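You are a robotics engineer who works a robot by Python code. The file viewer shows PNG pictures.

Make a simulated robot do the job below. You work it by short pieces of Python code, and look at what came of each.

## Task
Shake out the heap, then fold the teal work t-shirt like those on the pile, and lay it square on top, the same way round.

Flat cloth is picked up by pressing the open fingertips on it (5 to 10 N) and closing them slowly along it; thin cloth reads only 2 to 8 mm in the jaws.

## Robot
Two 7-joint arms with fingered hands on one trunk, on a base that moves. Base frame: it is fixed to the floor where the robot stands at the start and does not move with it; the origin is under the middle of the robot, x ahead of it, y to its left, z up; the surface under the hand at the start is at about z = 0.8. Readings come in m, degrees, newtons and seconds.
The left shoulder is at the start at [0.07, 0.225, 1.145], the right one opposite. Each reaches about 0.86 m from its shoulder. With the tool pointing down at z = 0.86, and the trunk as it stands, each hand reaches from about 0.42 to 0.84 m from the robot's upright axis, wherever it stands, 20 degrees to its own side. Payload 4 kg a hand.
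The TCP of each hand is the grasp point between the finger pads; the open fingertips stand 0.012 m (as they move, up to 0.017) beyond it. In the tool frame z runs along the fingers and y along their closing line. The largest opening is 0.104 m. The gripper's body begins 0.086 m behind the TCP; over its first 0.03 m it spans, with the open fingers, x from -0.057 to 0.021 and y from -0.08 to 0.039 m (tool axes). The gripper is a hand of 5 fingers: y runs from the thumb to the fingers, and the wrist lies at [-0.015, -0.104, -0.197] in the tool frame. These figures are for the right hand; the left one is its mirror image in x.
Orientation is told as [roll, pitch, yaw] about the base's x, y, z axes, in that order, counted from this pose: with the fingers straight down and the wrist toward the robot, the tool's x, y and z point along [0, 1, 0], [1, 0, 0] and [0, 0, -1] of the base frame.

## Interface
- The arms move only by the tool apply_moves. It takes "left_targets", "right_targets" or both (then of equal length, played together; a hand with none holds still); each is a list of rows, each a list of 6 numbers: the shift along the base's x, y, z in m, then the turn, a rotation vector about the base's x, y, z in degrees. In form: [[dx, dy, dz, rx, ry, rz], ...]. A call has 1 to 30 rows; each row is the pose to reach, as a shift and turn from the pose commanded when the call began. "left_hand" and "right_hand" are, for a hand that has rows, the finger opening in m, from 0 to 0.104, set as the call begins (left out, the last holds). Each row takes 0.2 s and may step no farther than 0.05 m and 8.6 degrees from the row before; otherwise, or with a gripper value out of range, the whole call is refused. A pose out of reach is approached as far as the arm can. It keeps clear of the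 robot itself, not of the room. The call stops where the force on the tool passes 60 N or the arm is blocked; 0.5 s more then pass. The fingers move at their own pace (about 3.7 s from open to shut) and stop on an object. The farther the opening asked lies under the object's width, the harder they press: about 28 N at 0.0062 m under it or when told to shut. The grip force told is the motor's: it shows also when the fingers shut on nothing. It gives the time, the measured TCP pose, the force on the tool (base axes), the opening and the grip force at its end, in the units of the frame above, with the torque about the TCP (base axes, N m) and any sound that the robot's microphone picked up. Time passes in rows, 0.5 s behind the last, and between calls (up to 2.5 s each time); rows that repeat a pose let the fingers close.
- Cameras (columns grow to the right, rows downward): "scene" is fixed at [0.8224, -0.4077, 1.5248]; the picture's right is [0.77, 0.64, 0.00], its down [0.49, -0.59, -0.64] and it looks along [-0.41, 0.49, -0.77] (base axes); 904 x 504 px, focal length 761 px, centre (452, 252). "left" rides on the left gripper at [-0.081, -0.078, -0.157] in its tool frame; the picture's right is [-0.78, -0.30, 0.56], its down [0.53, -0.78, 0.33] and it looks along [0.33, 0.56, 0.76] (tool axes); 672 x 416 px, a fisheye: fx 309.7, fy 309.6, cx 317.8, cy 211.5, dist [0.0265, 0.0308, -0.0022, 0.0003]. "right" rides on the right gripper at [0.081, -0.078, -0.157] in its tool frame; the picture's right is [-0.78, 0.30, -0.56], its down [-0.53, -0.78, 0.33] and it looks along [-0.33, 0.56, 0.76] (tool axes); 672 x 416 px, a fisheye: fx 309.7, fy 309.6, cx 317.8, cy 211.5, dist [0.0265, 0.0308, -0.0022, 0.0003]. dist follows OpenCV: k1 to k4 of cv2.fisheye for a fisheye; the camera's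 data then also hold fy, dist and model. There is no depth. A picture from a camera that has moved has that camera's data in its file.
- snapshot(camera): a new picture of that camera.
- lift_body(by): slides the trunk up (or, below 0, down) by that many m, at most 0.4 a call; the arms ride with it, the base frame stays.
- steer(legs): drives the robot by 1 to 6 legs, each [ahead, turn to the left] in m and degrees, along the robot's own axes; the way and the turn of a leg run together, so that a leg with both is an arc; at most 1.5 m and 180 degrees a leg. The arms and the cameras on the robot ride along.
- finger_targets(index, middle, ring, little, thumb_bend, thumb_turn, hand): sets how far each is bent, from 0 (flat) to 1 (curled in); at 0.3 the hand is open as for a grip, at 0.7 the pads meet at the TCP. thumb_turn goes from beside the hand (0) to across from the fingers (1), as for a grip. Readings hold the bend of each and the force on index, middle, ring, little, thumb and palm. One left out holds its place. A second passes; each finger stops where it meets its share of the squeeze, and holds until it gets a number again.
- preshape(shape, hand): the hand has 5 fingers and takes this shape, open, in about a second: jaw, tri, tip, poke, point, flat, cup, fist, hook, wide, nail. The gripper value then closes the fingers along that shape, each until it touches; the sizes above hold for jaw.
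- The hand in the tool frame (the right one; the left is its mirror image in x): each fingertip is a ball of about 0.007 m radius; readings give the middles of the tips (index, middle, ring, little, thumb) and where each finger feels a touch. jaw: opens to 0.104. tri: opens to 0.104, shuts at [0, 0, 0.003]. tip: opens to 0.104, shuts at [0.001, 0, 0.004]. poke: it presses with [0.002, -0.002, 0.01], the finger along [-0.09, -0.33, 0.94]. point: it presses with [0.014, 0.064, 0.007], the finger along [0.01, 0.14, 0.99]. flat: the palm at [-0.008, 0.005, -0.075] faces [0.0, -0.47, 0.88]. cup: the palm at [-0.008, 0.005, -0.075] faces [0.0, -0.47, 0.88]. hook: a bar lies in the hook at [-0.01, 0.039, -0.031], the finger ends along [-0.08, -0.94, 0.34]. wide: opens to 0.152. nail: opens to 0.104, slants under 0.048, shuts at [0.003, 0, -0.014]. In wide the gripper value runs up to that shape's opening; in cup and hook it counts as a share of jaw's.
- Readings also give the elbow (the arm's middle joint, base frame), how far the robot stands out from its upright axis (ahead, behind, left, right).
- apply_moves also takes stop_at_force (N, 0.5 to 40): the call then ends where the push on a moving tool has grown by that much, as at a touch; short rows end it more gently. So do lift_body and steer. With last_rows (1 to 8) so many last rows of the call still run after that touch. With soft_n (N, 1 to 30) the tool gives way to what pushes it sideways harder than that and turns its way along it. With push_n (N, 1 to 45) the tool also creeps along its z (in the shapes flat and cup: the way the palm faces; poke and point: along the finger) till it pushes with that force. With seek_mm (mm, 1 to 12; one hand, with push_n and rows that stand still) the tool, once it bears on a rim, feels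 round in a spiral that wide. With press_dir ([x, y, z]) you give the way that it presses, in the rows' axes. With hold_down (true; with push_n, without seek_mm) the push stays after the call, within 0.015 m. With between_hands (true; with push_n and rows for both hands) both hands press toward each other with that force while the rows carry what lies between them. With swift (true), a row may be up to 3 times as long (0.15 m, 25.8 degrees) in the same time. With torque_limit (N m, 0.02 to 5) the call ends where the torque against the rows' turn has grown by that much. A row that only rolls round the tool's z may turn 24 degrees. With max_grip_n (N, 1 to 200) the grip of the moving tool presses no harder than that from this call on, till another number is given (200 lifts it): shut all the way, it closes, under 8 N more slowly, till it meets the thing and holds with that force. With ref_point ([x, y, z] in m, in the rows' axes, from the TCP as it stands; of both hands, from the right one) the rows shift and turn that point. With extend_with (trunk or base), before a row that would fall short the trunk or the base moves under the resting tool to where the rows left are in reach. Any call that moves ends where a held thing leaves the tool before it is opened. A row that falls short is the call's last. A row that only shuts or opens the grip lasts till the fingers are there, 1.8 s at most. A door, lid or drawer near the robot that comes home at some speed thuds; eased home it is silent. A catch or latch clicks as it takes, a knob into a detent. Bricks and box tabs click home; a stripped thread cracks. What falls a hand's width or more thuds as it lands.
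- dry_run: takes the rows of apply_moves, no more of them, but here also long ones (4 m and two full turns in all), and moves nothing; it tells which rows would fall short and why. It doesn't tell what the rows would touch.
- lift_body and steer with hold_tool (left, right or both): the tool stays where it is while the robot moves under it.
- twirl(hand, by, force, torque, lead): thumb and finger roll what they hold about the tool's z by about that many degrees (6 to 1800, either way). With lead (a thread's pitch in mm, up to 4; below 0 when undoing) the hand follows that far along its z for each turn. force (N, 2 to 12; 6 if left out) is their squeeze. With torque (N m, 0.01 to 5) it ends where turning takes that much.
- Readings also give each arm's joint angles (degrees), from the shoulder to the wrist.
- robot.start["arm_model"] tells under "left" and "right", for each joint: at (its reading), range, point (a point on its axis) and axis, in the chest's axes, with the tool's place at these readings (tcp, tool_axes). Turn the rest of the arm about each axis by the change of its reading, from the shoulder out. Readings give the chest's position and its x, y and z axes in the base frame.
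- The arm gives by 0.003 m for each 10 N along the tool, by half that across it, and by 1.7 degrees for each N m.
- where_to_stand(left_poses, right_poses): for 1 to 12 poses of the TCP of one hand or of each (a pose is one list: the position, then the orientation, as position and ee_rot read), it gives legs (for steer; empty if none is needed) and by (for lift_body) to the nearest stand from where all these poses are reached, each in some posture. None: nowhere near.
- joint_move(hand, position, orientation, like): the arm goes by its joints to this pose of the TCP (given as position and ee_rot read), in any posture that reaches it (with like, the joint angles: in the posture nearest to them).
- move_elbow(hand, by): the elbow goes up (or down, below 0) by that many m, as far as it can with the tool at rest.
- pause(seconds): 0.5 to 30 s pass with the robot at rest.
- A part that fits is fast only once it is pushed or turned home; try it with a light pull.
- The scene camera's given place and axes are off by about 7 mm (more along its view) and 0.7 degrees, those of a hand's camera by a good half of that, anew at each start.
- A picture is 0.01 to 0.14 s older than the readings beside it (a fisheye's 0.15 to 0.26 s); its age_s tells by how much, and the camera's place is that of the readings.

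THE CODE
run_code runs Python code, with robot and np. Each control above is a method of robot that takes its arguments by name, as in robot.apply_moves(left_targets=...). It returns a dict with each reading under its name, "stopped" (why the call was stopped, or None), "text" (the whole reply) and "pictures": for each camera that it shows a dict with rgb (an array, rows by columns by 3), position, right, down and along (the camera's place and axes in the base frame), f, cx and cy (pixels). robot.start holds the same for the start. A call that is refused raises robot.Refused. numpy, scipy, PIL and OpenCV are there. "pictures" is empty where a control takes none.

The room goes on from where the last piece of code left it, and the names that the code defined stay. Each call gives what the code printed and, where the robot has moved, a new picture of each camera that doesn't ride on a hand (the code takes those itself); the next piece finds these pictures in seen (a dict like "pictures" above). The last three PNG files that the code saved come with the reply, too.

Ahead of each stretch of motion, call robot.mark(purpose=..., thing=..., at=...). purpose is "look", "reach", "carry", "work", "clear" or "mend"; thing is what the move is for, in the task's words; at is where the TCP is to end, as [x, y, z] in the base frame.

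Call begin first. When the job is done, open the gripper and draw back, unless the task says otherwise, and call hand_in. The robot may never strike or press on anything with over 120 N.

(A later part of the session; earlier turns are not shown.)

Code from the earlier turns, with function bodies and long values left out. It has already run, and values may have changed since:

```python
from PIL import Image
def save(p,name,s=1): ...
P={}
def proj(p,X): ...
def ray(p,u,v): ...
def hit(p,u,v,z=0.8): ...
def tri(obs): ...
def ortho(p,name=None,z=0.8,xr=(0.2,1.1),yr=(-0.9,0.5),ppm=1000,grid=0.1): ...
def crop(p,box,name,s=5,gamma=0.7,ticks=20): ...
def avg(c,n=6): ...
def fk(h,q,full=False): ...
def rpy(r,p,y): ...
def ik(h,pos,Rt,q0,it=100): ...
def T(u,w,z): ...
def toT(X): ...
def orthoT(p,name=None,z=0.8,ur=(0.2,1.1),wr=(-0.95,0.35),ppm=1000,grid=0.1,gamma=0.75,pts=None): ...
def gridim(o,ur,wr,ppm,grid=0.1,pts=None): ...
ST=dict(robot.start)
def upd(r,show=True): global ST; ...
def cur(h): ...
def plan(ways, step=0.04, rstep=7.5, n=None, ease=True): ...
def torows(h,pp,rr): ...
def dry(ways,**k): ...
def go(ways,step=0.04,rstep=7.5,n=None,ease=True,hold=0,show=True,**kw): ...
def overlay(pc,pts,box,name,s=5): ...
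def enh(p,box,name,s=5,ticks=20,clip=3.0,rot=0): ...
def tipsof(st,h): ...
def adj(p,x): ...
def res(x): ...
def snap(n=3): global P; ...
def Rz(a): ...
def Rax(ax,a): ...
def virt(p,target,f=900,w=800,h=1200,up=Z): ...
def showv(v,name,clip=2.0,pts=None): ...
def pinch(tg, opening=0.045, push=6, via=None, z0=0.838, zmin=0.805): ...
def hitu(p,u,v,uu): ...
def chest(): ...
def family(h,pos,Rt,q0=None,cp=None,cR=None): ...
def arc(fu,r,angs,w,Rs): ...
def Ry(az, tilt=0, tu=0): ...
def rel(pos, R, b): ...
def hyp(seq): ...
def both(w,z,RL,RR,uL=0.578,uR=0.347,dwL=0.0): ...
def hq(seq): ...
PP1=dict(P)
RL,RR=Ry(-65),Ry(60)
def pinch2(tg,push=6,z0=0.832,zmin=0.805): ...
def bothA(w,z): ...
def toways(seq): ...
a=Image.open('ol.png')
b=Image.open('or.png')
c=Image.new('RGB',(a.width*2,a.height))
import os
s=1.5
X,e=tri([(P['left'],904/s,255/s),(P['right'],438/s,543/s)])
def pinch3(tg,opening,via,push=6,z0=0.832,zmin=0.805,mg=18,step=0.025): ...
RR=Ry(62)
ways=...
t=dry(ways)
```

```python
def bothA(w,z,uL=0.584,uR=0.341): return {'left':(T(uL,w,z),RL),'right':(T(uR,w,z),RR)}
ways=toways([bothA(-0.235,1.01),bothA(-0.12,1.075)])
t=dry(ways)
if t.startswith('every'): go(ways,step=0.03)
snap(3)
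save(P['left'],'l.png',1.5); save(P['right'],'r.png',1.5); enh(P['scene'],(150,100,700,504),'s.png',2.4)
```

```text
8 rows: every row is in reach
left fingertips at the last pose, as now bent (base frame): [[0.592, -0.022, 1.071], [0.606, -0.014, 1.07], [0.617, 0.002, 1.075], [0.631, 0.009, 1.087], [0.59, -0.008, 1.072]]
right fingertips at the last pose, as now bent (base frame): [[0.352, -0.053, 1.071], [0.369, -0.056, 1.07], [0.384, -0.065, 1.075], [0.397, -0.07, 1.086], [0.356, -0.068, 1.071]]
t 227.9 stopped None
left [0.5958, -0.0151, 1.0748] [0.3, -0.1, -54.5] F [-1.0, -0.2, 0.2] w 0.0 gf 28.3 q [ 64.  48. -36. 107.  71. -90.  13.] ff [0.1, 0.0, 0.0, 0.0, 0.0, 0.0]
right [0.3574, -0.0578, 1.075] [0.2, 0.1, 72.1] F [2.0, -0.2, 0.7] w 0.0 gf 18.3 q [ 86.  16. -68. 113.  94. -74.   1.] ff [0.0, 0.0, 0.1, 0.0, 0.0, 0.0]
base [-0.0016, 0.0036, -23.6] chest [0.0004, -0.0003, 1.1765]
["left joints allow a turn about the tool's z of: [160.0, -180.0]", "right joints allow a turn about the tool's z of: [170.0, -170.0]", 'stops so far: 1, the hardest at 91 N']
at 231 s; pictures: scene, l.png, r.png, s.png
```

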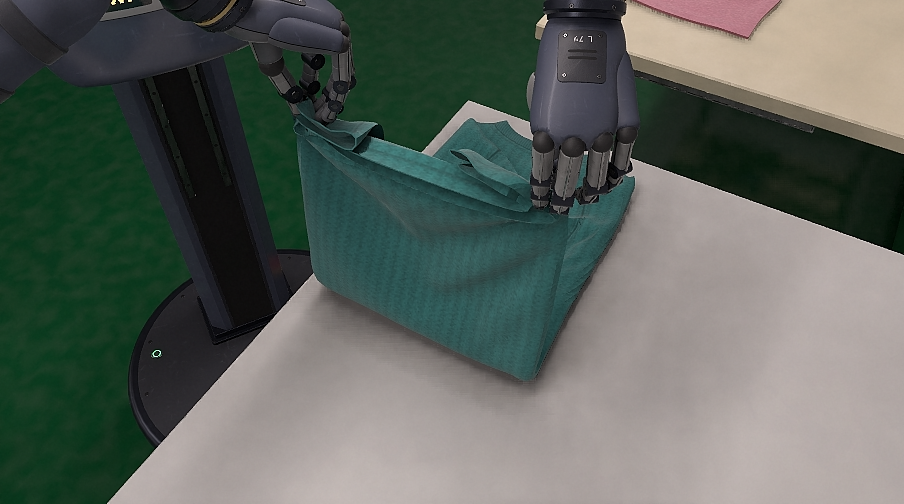

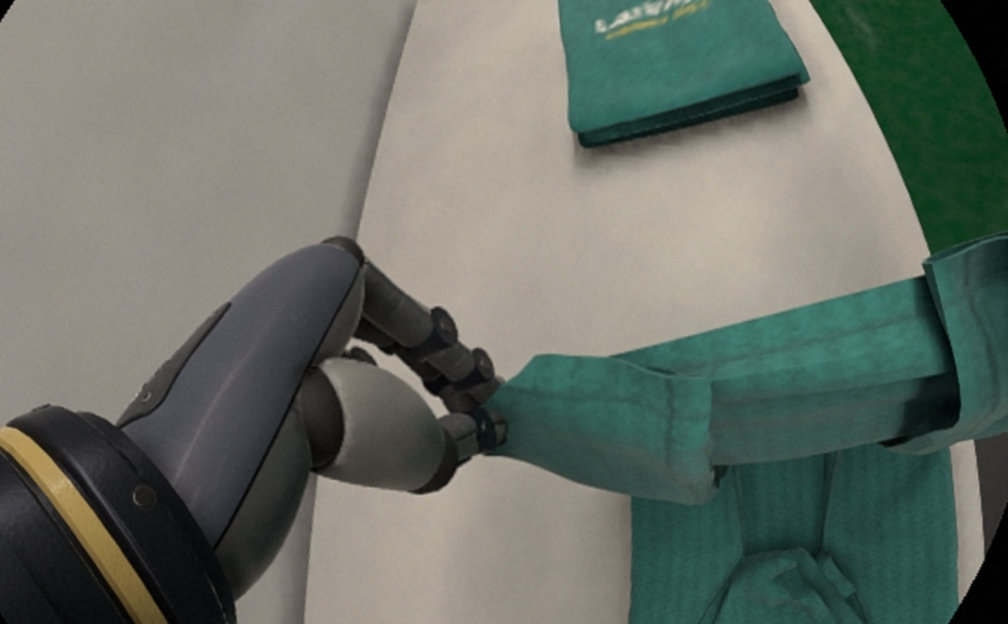

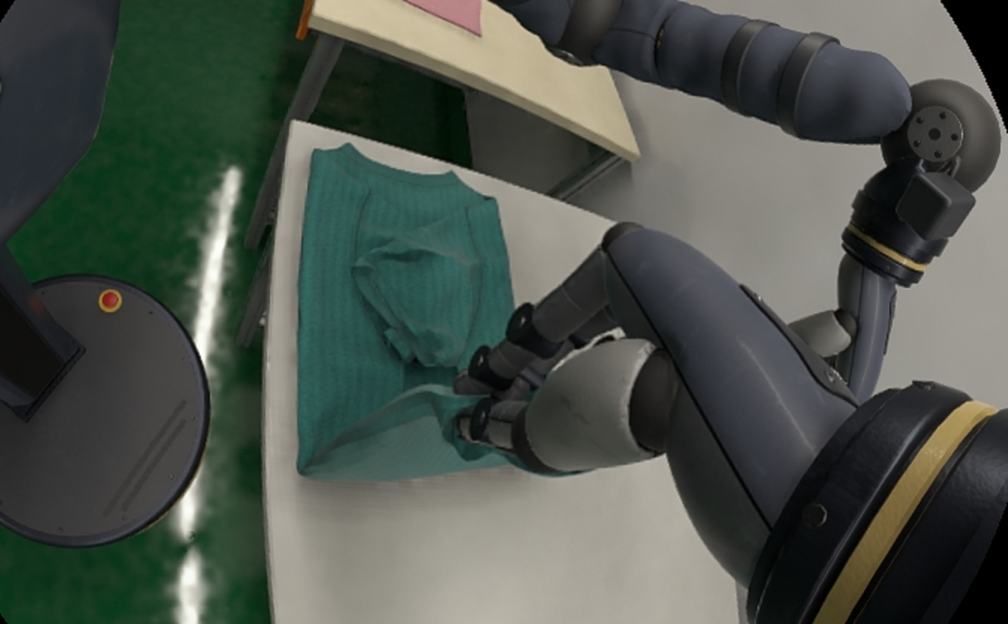

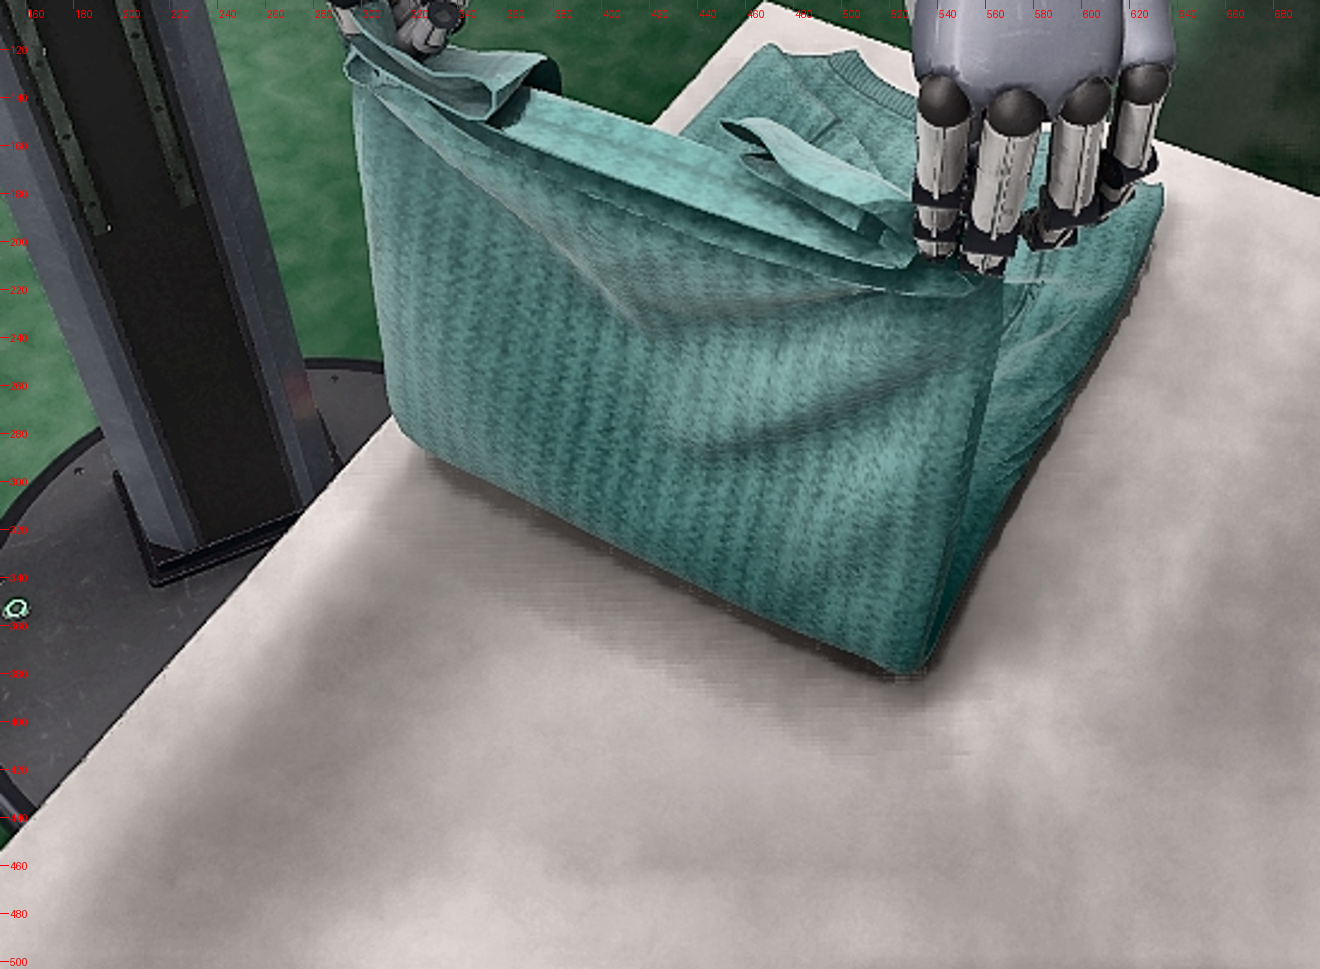

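```python
p=P['scene']
for n_,x,y in [('far shoulder',634,176),('near shoulder',471,118),('far neck',607,153),('near neck',505,121),('fold far',531,380),('fold near',318,282)]:
    print(n_,toT(hit(p,x,y,0.807)))
r=upd(robot.steer(legs=[[0,28]],hold_tool='both'))
print(toT(cur('left')[0]),toT(cur('right')[0]))
ways=toways([bothA(-0.06,1.07),bothA(0.05,0.995),bothA(0.14,0.905),bothA(0.185,0.85)])
t=dry(ways)
```

```text
far shoulder [0.581 0.22  0.807]
near shoulder [0.334 0.218 0.807]
far neck [0.532 0.244 0.807]
near neck [0.379 0.236 0.807]
fold far [ 0.596 -0.131  0.807]
fold near [ 0.319 -0.134  0.807]
t 235.2 stopped None
left [0.5957, -0.0224, 1.0748] [0.0, 0.0, -55.2] F [-1.2, 1.0, 0.8] w 0.0 gf 28.1 q [ 78.   8. -52.  77.  67. -84.  -1.] ff [0.1, 0.0, 0.1, 0.0, 0.0, 0.1]
right [0.3571, -0.0625, 1.0749] [0.2, 0.1, 71.4] F [2.3, 0.0, -0.4] w 0.0 gf 18.0 q [ 83.  52. -60. 136.  95. -75.  18.] ff [0.1, 0.0, 0.1, 0.1, 0.0, 0.0]
base [0.0013, -0.0016, 3.5] chest [0.0004, -0.0004, 1.1765]
[ 0.582 -0.128  1.075] [ 0.34  -0.125  1.075]
11 rows: every row is in reach
left fingertips at the last pose, as now bent (base frame): [[0.538, 0.278, 0.846], [0.552, 0.287, 0.845], [0.563, 0.302, 0.85], [0.577, 0.31, 0.862], [0.536, 0.293, 0.847]]
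right fingertips at the last pose, as now bent (base frame): [[0.298, 0.248, 0.846], [0.315, 0.244, 0.845], [0.33, 0.235, 0.85], [0.343, 0.231, 0.862], [0.301, 0.233, 0.846]]
at 236 s; pictures: scene
```

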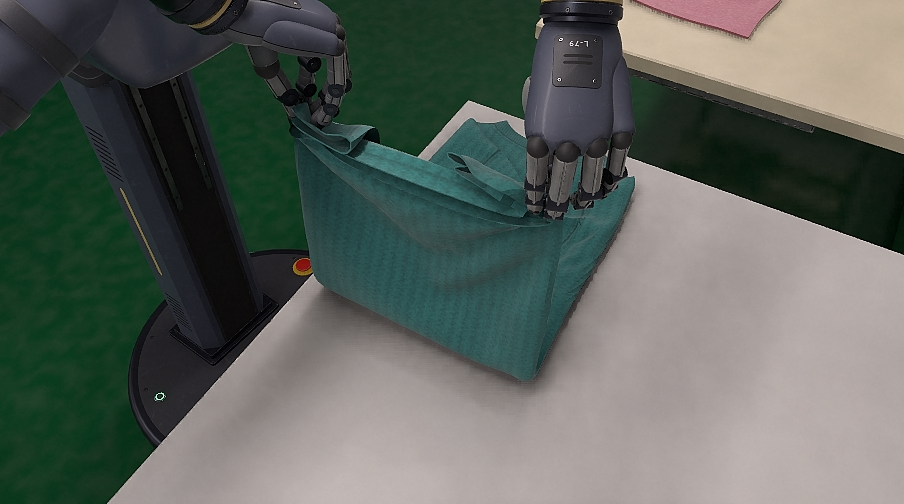

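```python
def bothA(w,z,uL=0.582,uR=0.340): return {'left':(T(uL,w,z),RL),'right':(T(uR,w,z),RR)}
ways=toways([bothA(-0.06,1.068),bothA(0.05,0.995),bothA(0.13,0.915),bothA(0.165,0.865)])
t=dry(ways)
if t.startswith('every'): go(ways,step=0.03)
snap(3)
save(P['left'],'l.png',1.5); save(P['right'],'r.png',1.5)
orthoT(P['scene'],'os.png',z=0.815,ur=(0.25,0.70),wr=(-0.25,0.3),ppm=2000,grid=0.05)
```

```text
11 rows: every row is in reach
left fingertips at the last pose, as now bent (base frame): [[0.54, 0.258, 0.861], [0.553, 0.267, 0.86], [0.565, 0.282, 0.865], [0.579, 0.29, 0.877], [0.538, 0.273, 0.862]]
right fingertips at the last pose, as now bent (base frame): [[0.3, 0.228, 0.861], [0.317, 0.224, 0.86], [0.332, 0.215, 0.865], [0.345, 0.211, 0.877], [0.304, 0.213, 0.861]]
t 241.8 stopped None
left [0.5439, 0.2659, 0.8648] [-0.1, -0.3, -54.6] F [-0.4, -1.1, 1.7] w 0.0 gf 28.4 q [ 42.  47. -39.  92.  78. -69. -32.] ff [0.1, 0.0, 0.0, 0.0, 0.0, 0.0]
right [0.305, 0.223, 0.865] [0.3, 0.0, 72.0] F [2.5, -0.3, 1.6] w 0.0 gf 18.0 q [ 68.  -1. -94. 107.  43. -66.  45.] ff [0.0, 0.1, 0.0, 0.0, 0.0, 0.1]
base [0.0013, -0.0016, 3.5] chest [0.0003, 0.0001, 1.1766]
["left joints allow a turn about the tool's z of: [140.0, -110.0]", "right joints allow a turn about the tool's z of: [60.0, -100.0]", 'stops so far: 1, the hardest at 91 N']
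at 242 s; pictures: scene, l.png, r.png, os.png
```

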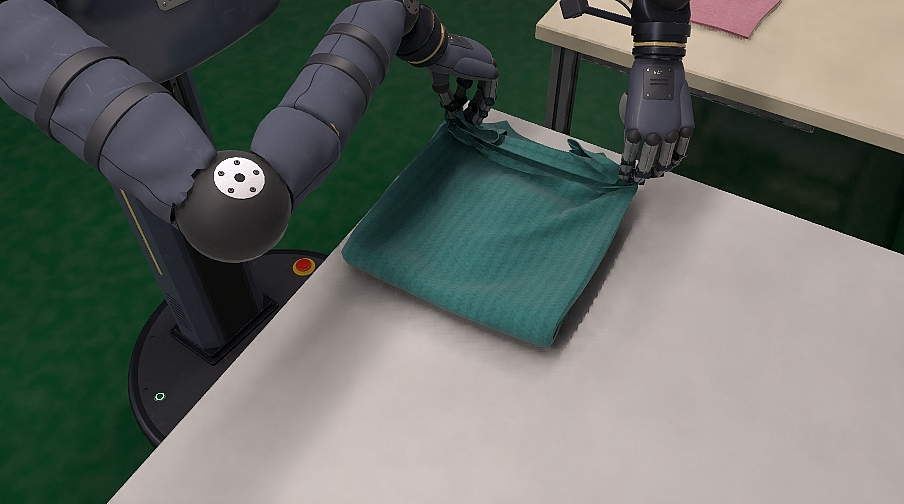

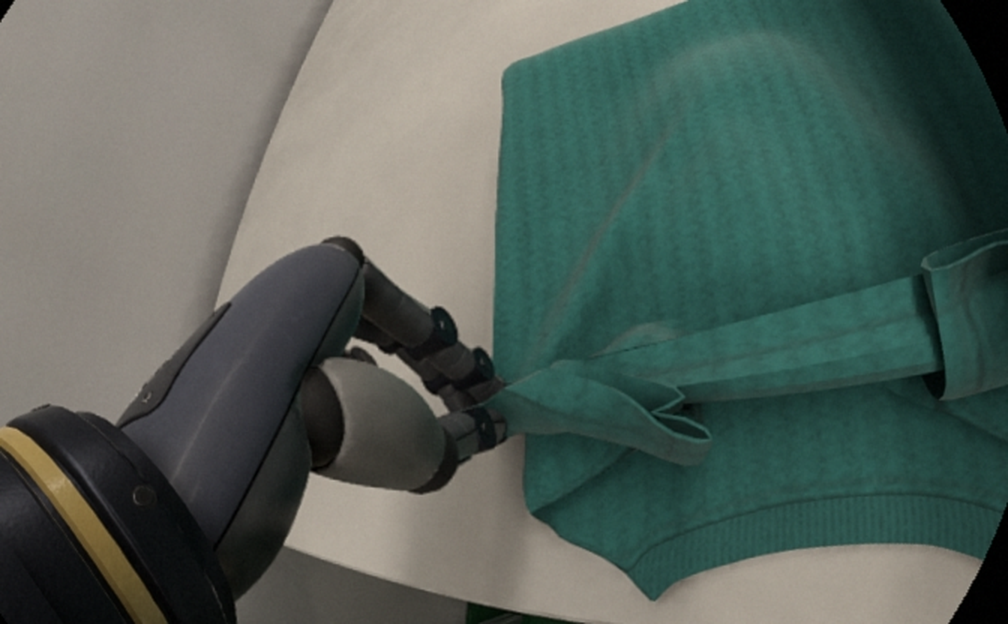

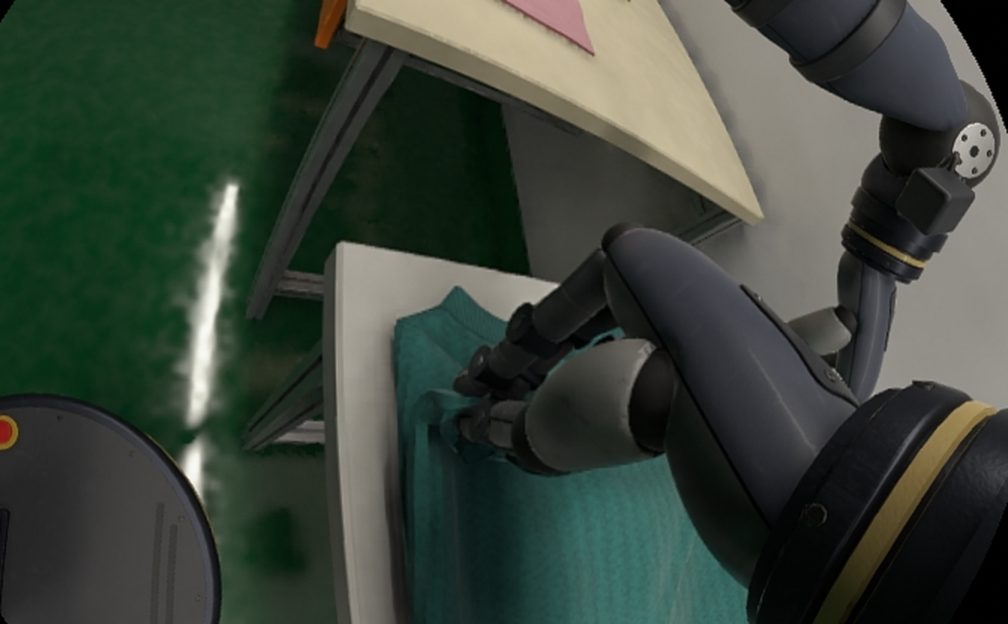

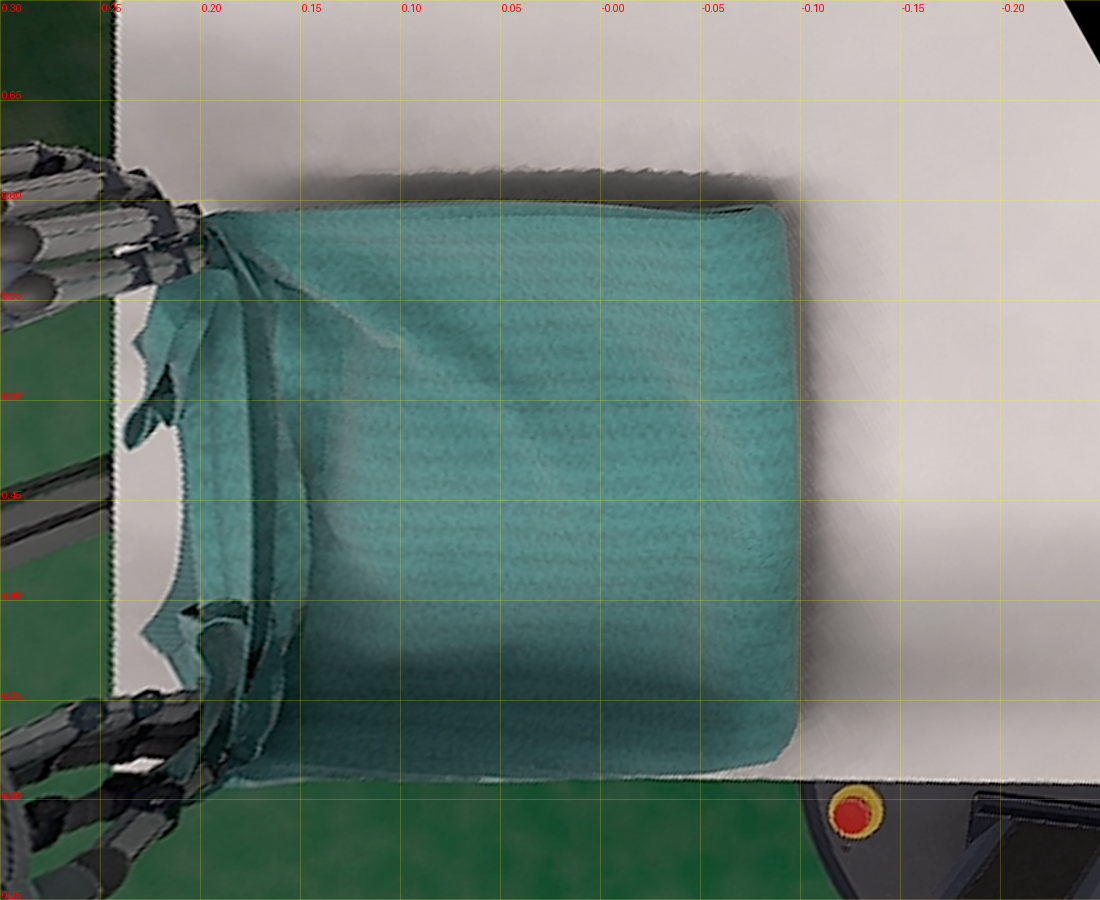

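```python
ways=toways([bothA(0.173,0.834,0.583,0.339)])
go(ways,step=0.016,show=False)
print([ST[h+'_contact_force'] for h in ('left','right')])
robot.mark(purpose="clear",thing="teal work t-shirt",at=T(0.58,0.19,0.93).tolist())
upd(robot.apply_moves(left_targets=[[0]*6],right_targets=[[0]*6],left_hand=0.036,right_hand=0.036),False)
ways=toways([bothA(0.198,0.845,0.584,0.338),bothA(0.203,0.88,0.584,0.338),bothA(0.18,0.94,0.584,0.338)])
t=dry(ways)
if t.startswith('every'): go(ways,step=0.022)
snap(3)
save(P['left'],'l.png',1.5); save(P['right'],'r.png',1.5)
orthoT(P['scene'],'os.png',z=0.815,ur=(0.25,0.70),wr=(-0.25,0.3),ppm=2000,grid=0.05)
```

```text
[[-0.1, -0.6, 2.4], [2.2, -0.5, 2.1]]
5 rows: every row is in reach
left fingertips at the last pose, as now bent (base frame): [[0.552, 0.256, 0.936], [0.566, 0.266, 0.936], [0.579, 0.275, 0.94], [0.593, 0.282, 0.952], [0.527, 0.301, 0.937]]
right fingertips at the last pose, as now bent (base frame): [[0.303, 0.263, 0.936], [0.319, 0.258, 0.935], [0.335, 0.252, 0.939], [0.35, 0.251, 0.951], [0.293, 0.212, 0.937]]
t 246.6 stopped None
left [0.5424, 0.2804, 0.9397] [0.1, 0.2, -54.6] F [0.5, 0.3, -0.2] w 0.0356 gf 0.0 q [ 49.  50. -38.  95.  83. -76. -28.] ff [0.0, 0.0, 0.0, 0.0, 0.0, 0.0]
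right [0.3011, 0.2372, 0.9398] [0.2, -0.1, 72.0] F [0.2, 1.3, -0.1] w 0.0376 gf 0.1 q [ 76.  -5. -87. 108.  52. -71.  46.] ff [0.0, 0.0, 0.1, 0.1, 0.1, 0.0]
base [0.0013, -0.0016, 3.5] chest [0.0002, 0.0002, 1.1763]
["left joints allow a turn about the tool's z of: [140.0, -190.0]", "right joints allow a turn about the tool's z of: [50.0, -100.0]", 'stops so far: 1, the hardest at 91 N']
at 247 s; pictures: scene, l.png, r.png, os.png
```

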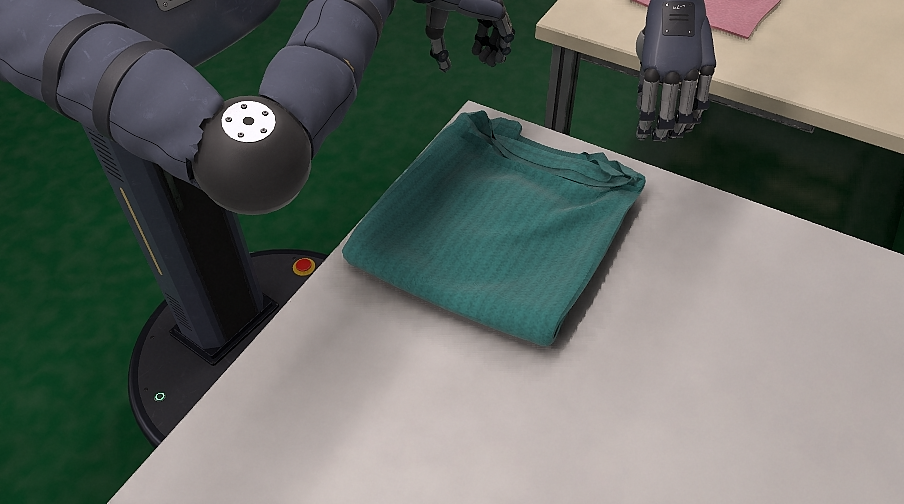

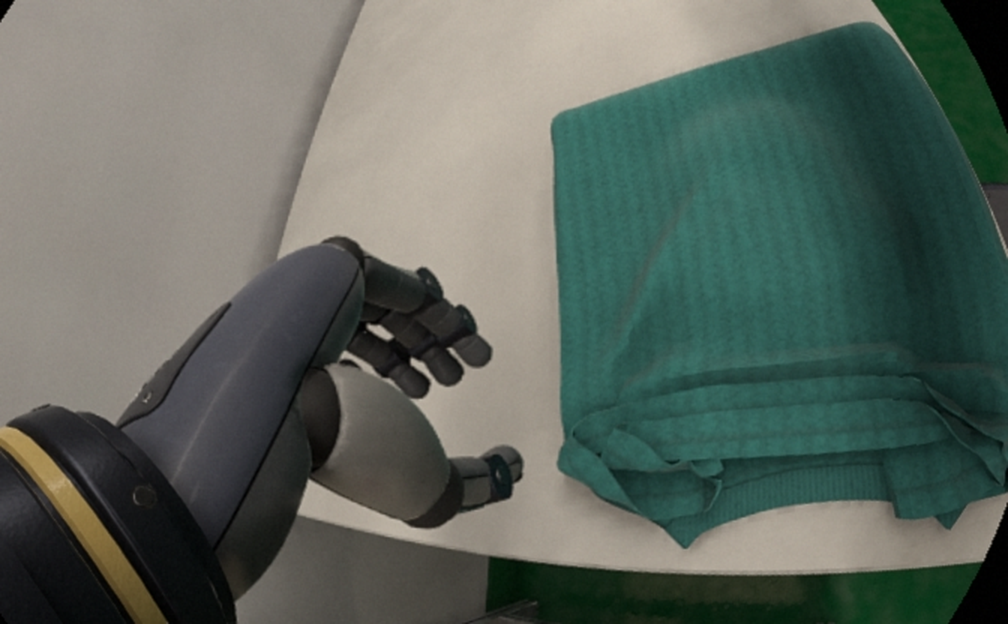

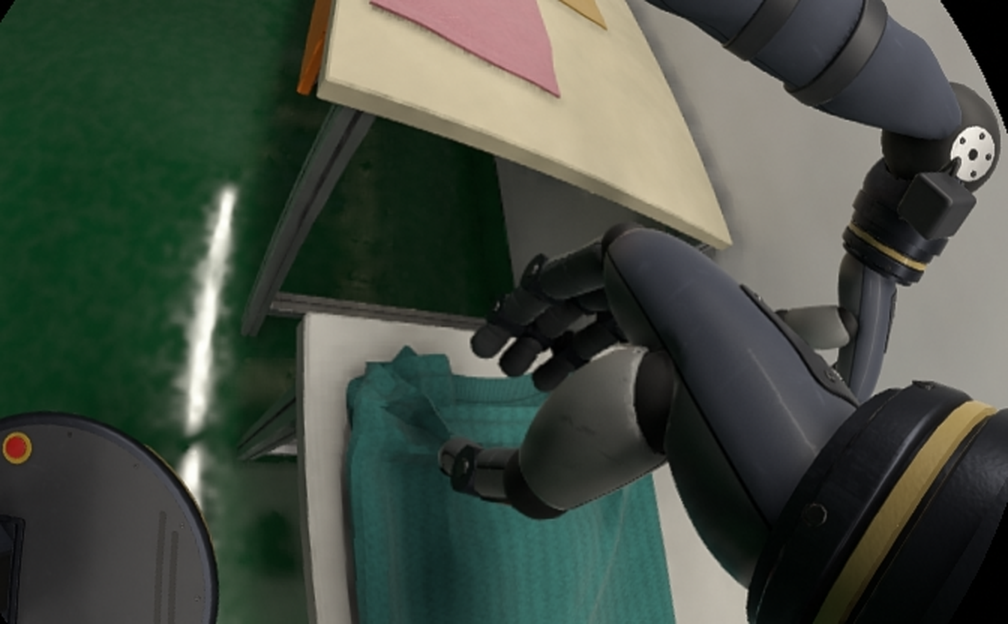

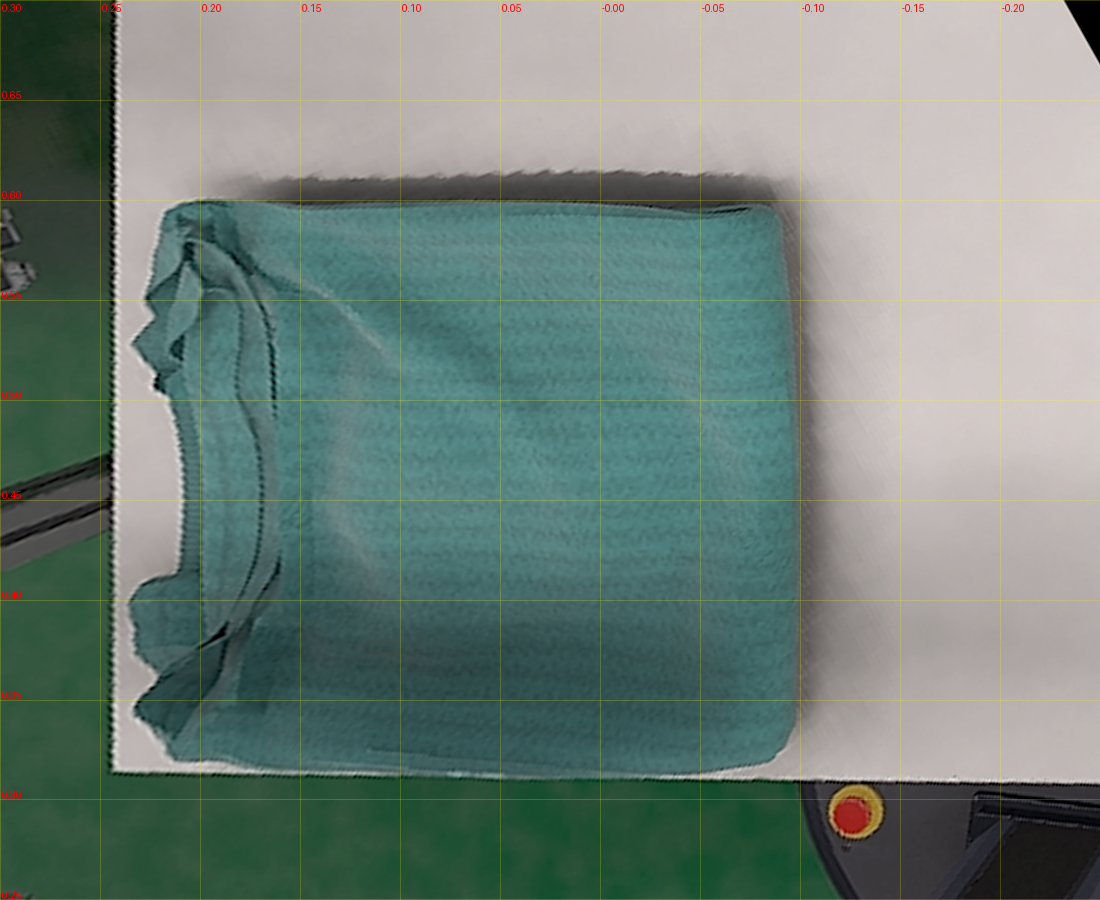

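```python
def pose2(w,z,uc,tL=0,tR=0,yL=-68,yR=68,half=0.122):
    return {'left':(T(uc+half,w,z),Ry(yL,tL)),'right':(T(uc-half,w,z),Ry(yR,tR))}
def seqC(bu,bw,a0,a1,sz,wm=-0.40):
    b0=(bu,bw,a0,sz); b1=(bu,bw,a1,sz)
    return [(b0,pose2(-0.08,0.93,0.46)),(b0,pose2(-0.08,0.81,0.46)),(b0,pose2(-0.10,0.98,0.46)),(b0,pose2(-0.2,1.15,0.48)),(b0,pose2(wm,1.24,0.5,-8,0)),
            (b1,pose2(wm,1.24,0.5,-8,0)),(b1,pose2(-0.86,1.24,0.5,-25,0)),(b1,pose2(-0.86,1.17,0.5,-25,0)),(b1,pose2(-0.66,1.05,0.5,-25,-10)),(b1,pose2(-0.48,0.875,0.5,-25,-25))]
def hq2(seq):
    t=hq(seq); import re
    return re.sub(r'; (another|no clear|with extend|it does)[^|]*','',t)
for bu,bw,a0,a1,sz in [(0.0,-0.30,0,-35,1.25),(0.0,-0.34,0,-30,1.25),(0.03,-0.32,0,-35,1.25),(0.0,-0.36,0,-25,1.25),(0.0,-0.30,0,-35,1.175),(0.0,-0.38,5,-25,1.2),(0.03,-0.27,-5,-40,1.25)]:
    print((bu,bw,a0,a1,sz),hq2(seqC(bu,bw,a0,a1,sz)))
```

```text
(0.0, -0.3, 0, -35, 1.25) left hand would fall short: row 22, 23, 24 (row 22: the arm is stretched; short by 0.053 m and 2.0 degrees
(0.0, -0.34, 0, -30, 1.25) left hand would fall short: row 21, 22, 23, 24 (row 21: the arm is stretched; short by 0.013 m and 0.0 degrees
(0.03, -0.32, 0, -35, 1.25) left hand would fall short: row 22 (row 22: the arm is stretched; short by 0.009 m and 0.0 degrees
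(0.0, -0.36, 0, -25, 1.25) left hand would fall short: row 21, 22, 23, 24 (row 21: the arm is stretched; short by 0.025 m and 1.0 degrees
(0.0, -0.3, 0, -35, 1.175) left hand would fall short: row 21, 22, 23, 24 (row 21: the arm is stretched; short by 0.057 m and 2.0 degrees| right hand would fall short: row 22, 23 (row 22: joint 6 at its end (1 is at the shoulder); short by 0.034 m and 0.0 degrees
(0.0, -0.38, 5, -25, 1.2) left hand would fall short: row 21, 22, 23 (row 21: the arm is stretched; short by 0.017 m and 1.0 degrees
(0.03, -0.27, -5, -40, 1.25) left hand would fall short: row 22, 23, 24 (row 22: the arm is stretched; short by 0.038 m and 2.0 degrees| right hand would fall short: row 22, 23 (row 22: joint 6 at its end (1 is at the shoulder); short by 0.021 m and 0.0 degrees
at 247 s; pictures: scene
```

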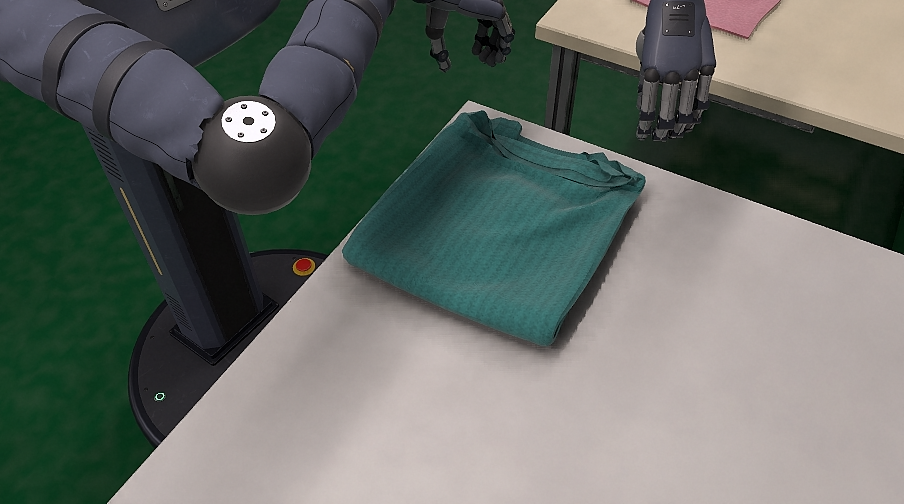

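```python
def seqC(bu,bw,a0,a1,sz,wm=-0.42,tf=-32,tr=-10):
    b0=(bu,bw,a0,sz); b1=(bu,bw,a1,sz)
    sq=[(b0,pose2(-0.08,0.93,0.46)),(b0,pose2(-0.08,0.81,0.46)),(b0,pose2(-0.10,0.98,0.46)),(b0,pose2(-0.2,1.15,0.48)),(b0,pose2(wm,1.24,0.5,-10,0))]
    if a0!=a1: sq+=[(b1,pose2(wm,1.24,0.5,-10,0))]
    return sq+[(b1,pose2(-0.855,1.24,0.5,tf,tr)),(b1,pose2(-0.855,1.17,0.5,tf,tr)),(b1,pose2(-0.66,1.05,0.5,-28,-15)),(b1,pose2(-0.48,0.875,0.5,-25,-25))]
for a in [(0.03,-0.36,0,-30,1.25),(0.02,-0.38,0,-25,1.25),(0.04,-0.35,0,-30,1.25),(0.02,-0.38,0,-28,1.2),(0.0,-0.40,0,-25,1.25),(0.02,-0.42,0,-20,1.25),(0.0,-0.44,-3,-3,1.25,-0.42,-55),(0.02,-0.42,-5,-5,1.25,-0.42,-55),(0.02,-0.40,-8,-8,1.25,-0.42,-55),(0.02,-0.39,-12,-12,1.25,-0.42,-55)]:
    print(a,hq2(seqC(*a)))
```

```text
(0.03, -0.36, 0, -30, 1.25) every row is in reach
(0.02, -0.38, 0, -25, 1.25) right hand would fall short: row 4 (row 4: the arm would meet the robot's body; short by 0.022 m and 0.0 degrees
(0.04, -0.35, 0, -30, 1.25) every row is in reach
(0.02, -0.38, 0, -28, 1.2) every row is in reach
(0.0, -0.4, 0, -25, 1.25) right hand would fall short: row 3, 4, 5, 6 (row 3: the arm would meet the robot's body; short by 0.017 m and 0.0 degrees
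(0.02, -0.42, 0, -20, 1.25) right hand would fall short: row 3, 4, 5, 6, 7 (row 3: the arm would meet the robot's body; short by 0.045 m and 0.0 degrees
(0.0, -0.44, -3, -3, 1.25, -0.42, -55) left hand would fall short: row 20, 21, 22, 23, 24 (row 20: the arm would meet the robot's body; short by 0.036 m and 4.0 degrees| right hand would fall short: row 2, 3, 4, 5, 6, 7, 8, 9 (row 2: the arm would meet the robot's body; short by 0.016 m and 0.0 degrees
(0.02, -0.42, -5, -5, 1.25, -0.42, -55) left hand would fall short: row 20, 21, 22, 23, 24 (row 20: the arm would meet the robot's body; short by 0.02 m and 2.0 degrees| right hand would fall short: row 2, 3, 4, 5, 6, 7, 8, 9 (row 2: the arm would meet the robot's body; short by 0.015 m and 0.0 degrees
(0.02, -0.4, -8, -8, 1.25, -0.42, -55) left hand would fall short: row 20, 21, 22, 23, 24 (row 20: the arm would meet the robot's body; short by 0.016 m and 2.0 degrees| right hand would fall short: row 2, 3, 4, 5, 6, 7, 8, 9 (row 2: the arm would meet the robot's body; short by 0.011 m and 0.0 degrees
(0.02, -0.39, -12, -12, 1.25, -0.42, -55) left hand would fall short: row 21, 22, 23 (row 21: the arm would meet the robot's body; short by 0.022 m and 5.0 degrees| right hand would fall short: row 2, 3, 4, 5, 6, 7, 8, 9, 10 (row 2: the arm would meet the robot's body; short by 0.005 m and 0.0 degrees
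at 247 s; pictures: scene
```

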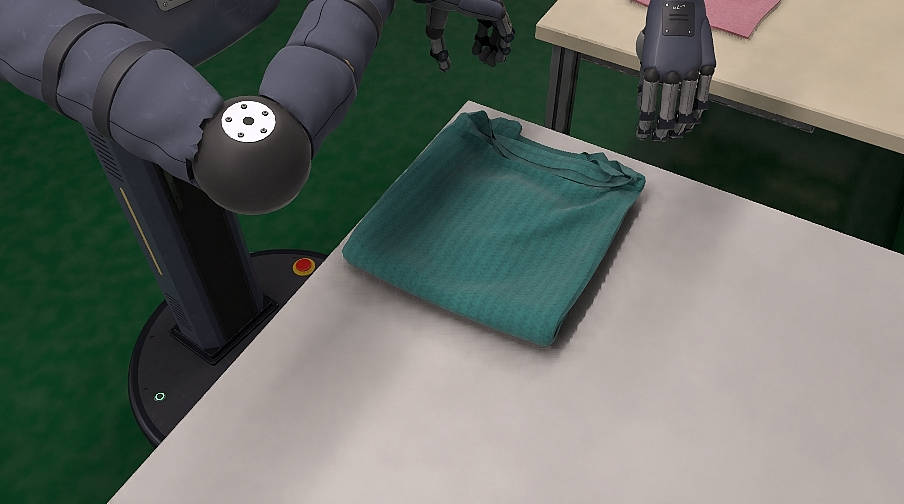

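```python
for a in [(0.025,-0.36,2,-30,1.176),(0.025,-0.36,2,-32,1.176),(0.025,-0.36,2,-30,1.22),(0.015,-0.37,2,-30,1.176)]:
    print(a,hq2(seqC(*a)))
orthoT(PP1['right'],'f1.png',z=0.0,ur=(-0.5,0.6),wr=(-1.1,0.3),ppm=600,grid=0.1)
orthoT(P['scene'],'f2.png',z=0.0,ur=(-0.8,0.6),wr=(-1.1,0.3),ppm=500,grid=0.1)
print(toT(np.r_[ST['robot x, y, heading'][:2],0]),toT(chest()[0]),ST['robot x, y, heading'])
```

```text
(0.025, -0.36, 2, -30, 1.176) every row is in reach
(0.025, -0.36, 2, -32, 1.176) every row is in reach
(0.025, -0.36, 2, -30, 1.22) every row is in reach
(0.015, -0.37, 2, -30, 1.176) every row is in reach
[ 0.001 -0.002  0.   ] [0.    0.    1.176] [0.0013, -0.0016, 3.5]
at 247 s; pictures: scene, f1.png, f2.png
```

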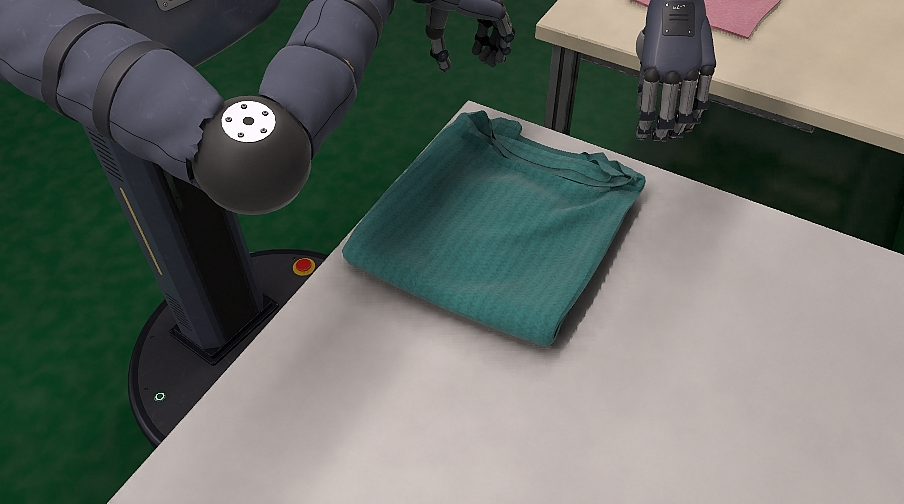

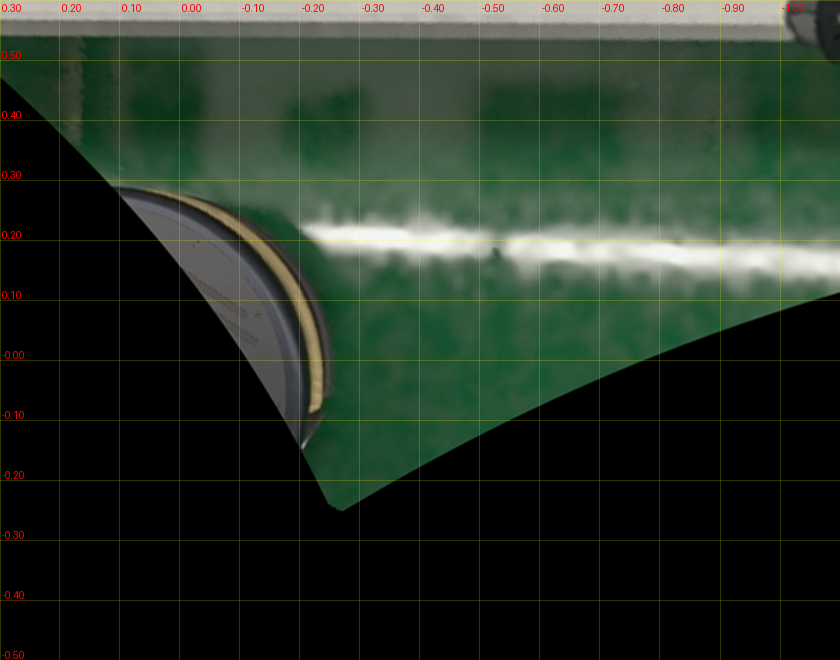

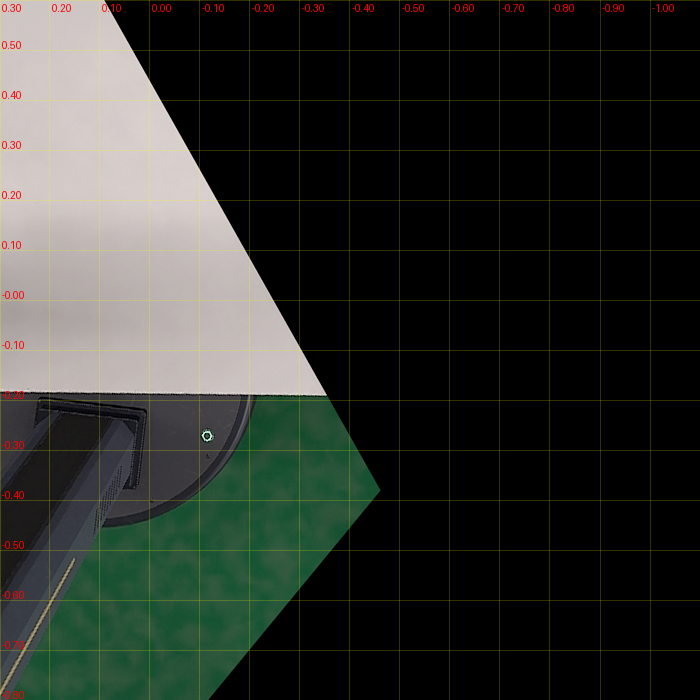

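```python
robot.mark(purpose="reach",thing="fold end of the folded teal work t-shirt",at=T(0.58,-0.08,0.817).tolist())
r=upd(robot.steer(legs=[[0,-79.5],[0.361,0],[0,88]]))
print(toT(chest()[0]),toT(cur('left')[0]),toT(cur('right')[0]))
snap(3)
save(P['left'],'l.png',1.5); save(P['right'],'r.png',1.5)
```

```text
t 256.0 stopped None
left [0.5785, -0.0109, 0.9394] [0.0, 0.1, -47.5] F [1.1, 1.4, 0.6] w 0.0356 gf 0.1 q [ 49.  50. -38.  95.  83. -76. -28.] ff [0.0, 0.0, 0.1, 0.0, 0.1, 0.1]
right [0.3446, -0.084, 0.9394] [0.2, 0.1, 79.1] F [1.6, 0.4, 0.6] w 0.0376 gf 0.1 q [ 76.  -5. -87. 108.  52. -71.  46.] ff [0.0, 0.0, 0.0, 0.0, 0.1, 0.1]
base [0.0736, -0.3564, 10.6] chest [0.0749, -0.3565, 1.1763]
[ 0.011 -0.364  1.176] [ 0.567 -0.113  0.939] [ 0.324 -0.144  0.939]
at 256 s; pictures: scene, l.png, r.png
```

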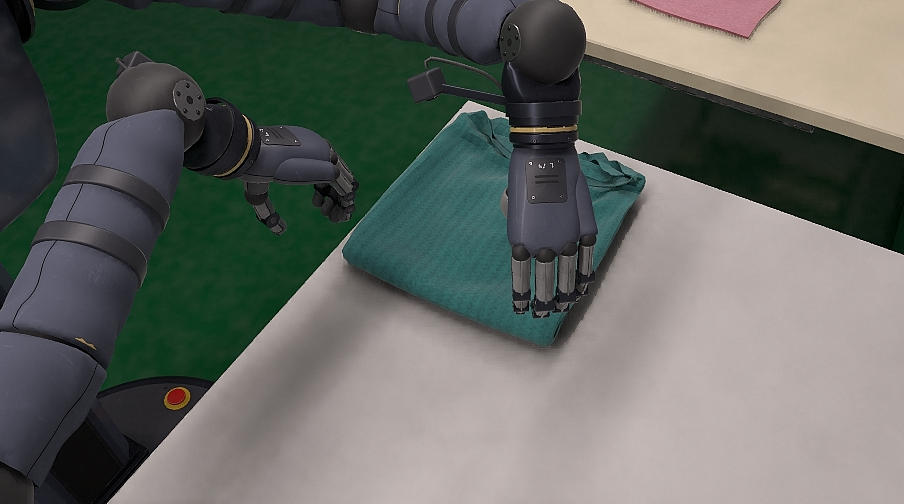

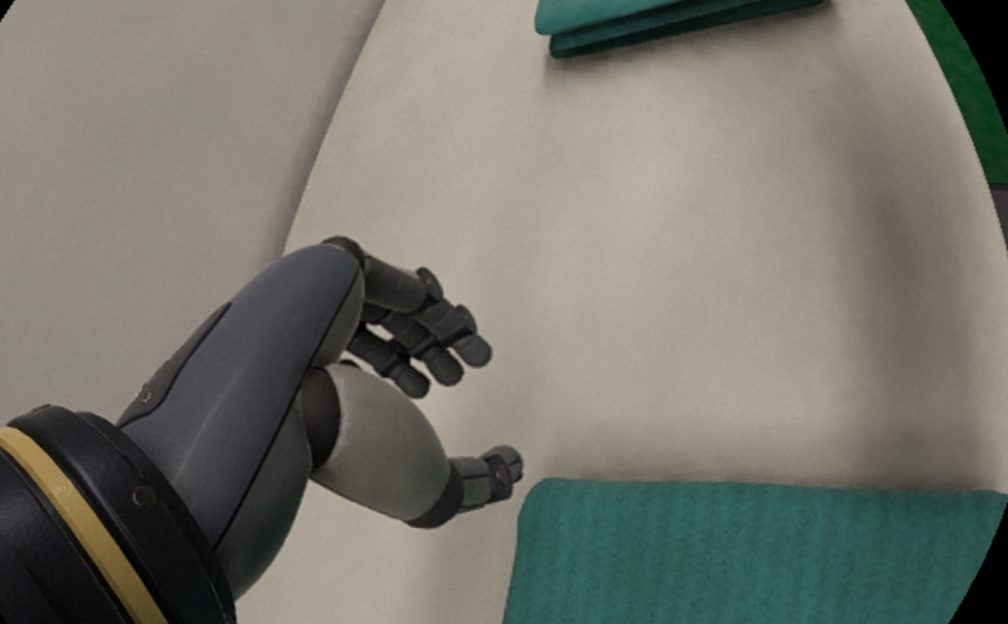

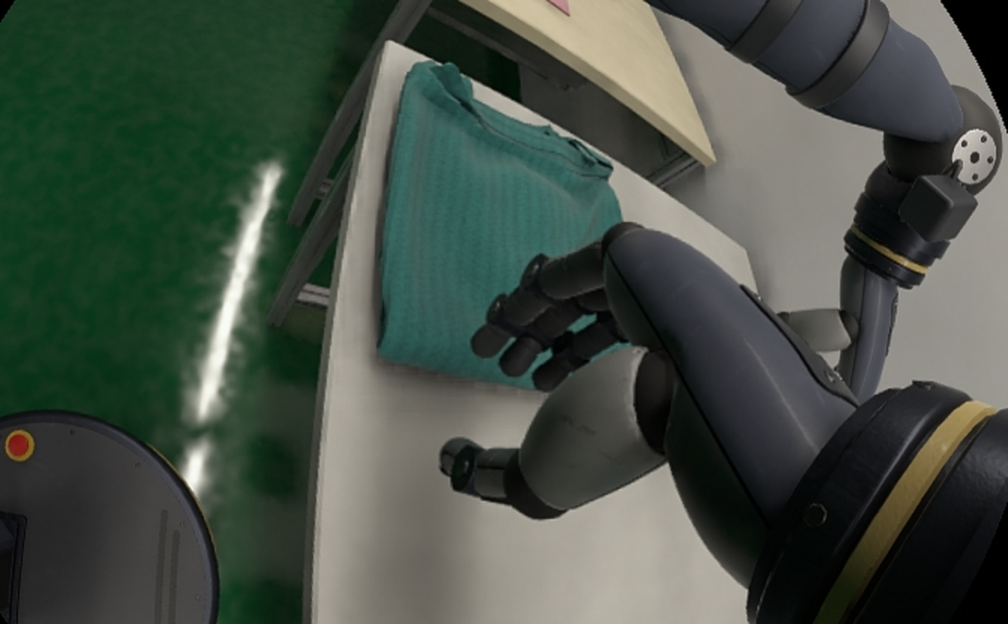

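```python
for c in ('left','right','scene'):
    orthoT(P[c],c+'_o.png',z=0.812,ur=(0.28,0.66),wr=(-0.17,0.05),ppm=2200,grid=0.02)
ims=[Image.open(c+'_o.png') for c in ('left','right','scene')]
o=Image.new('RGB',(ims[0].width*3,ims[0].height))
for i,m in enumerate(ims): o.paste(m,(i*m.width,0))
for c in ('left','right','scene'): os.remove(c+'_o.png')
o.save('o3.png')
for a in [(0.011,-0.364,0.4,-31,1.176),(0.011,-0.364,0.4,-34,1.176)]:
    print(a,hq2(seqC(*a)))
```

```text
(0.011, -0.364, 0.4, -31, 1.176) every row is in reach
(0.011, -0.364, 0.4, -34, 1.176) every row is in reach
at 256 s; pictures: scene, o3.png
```

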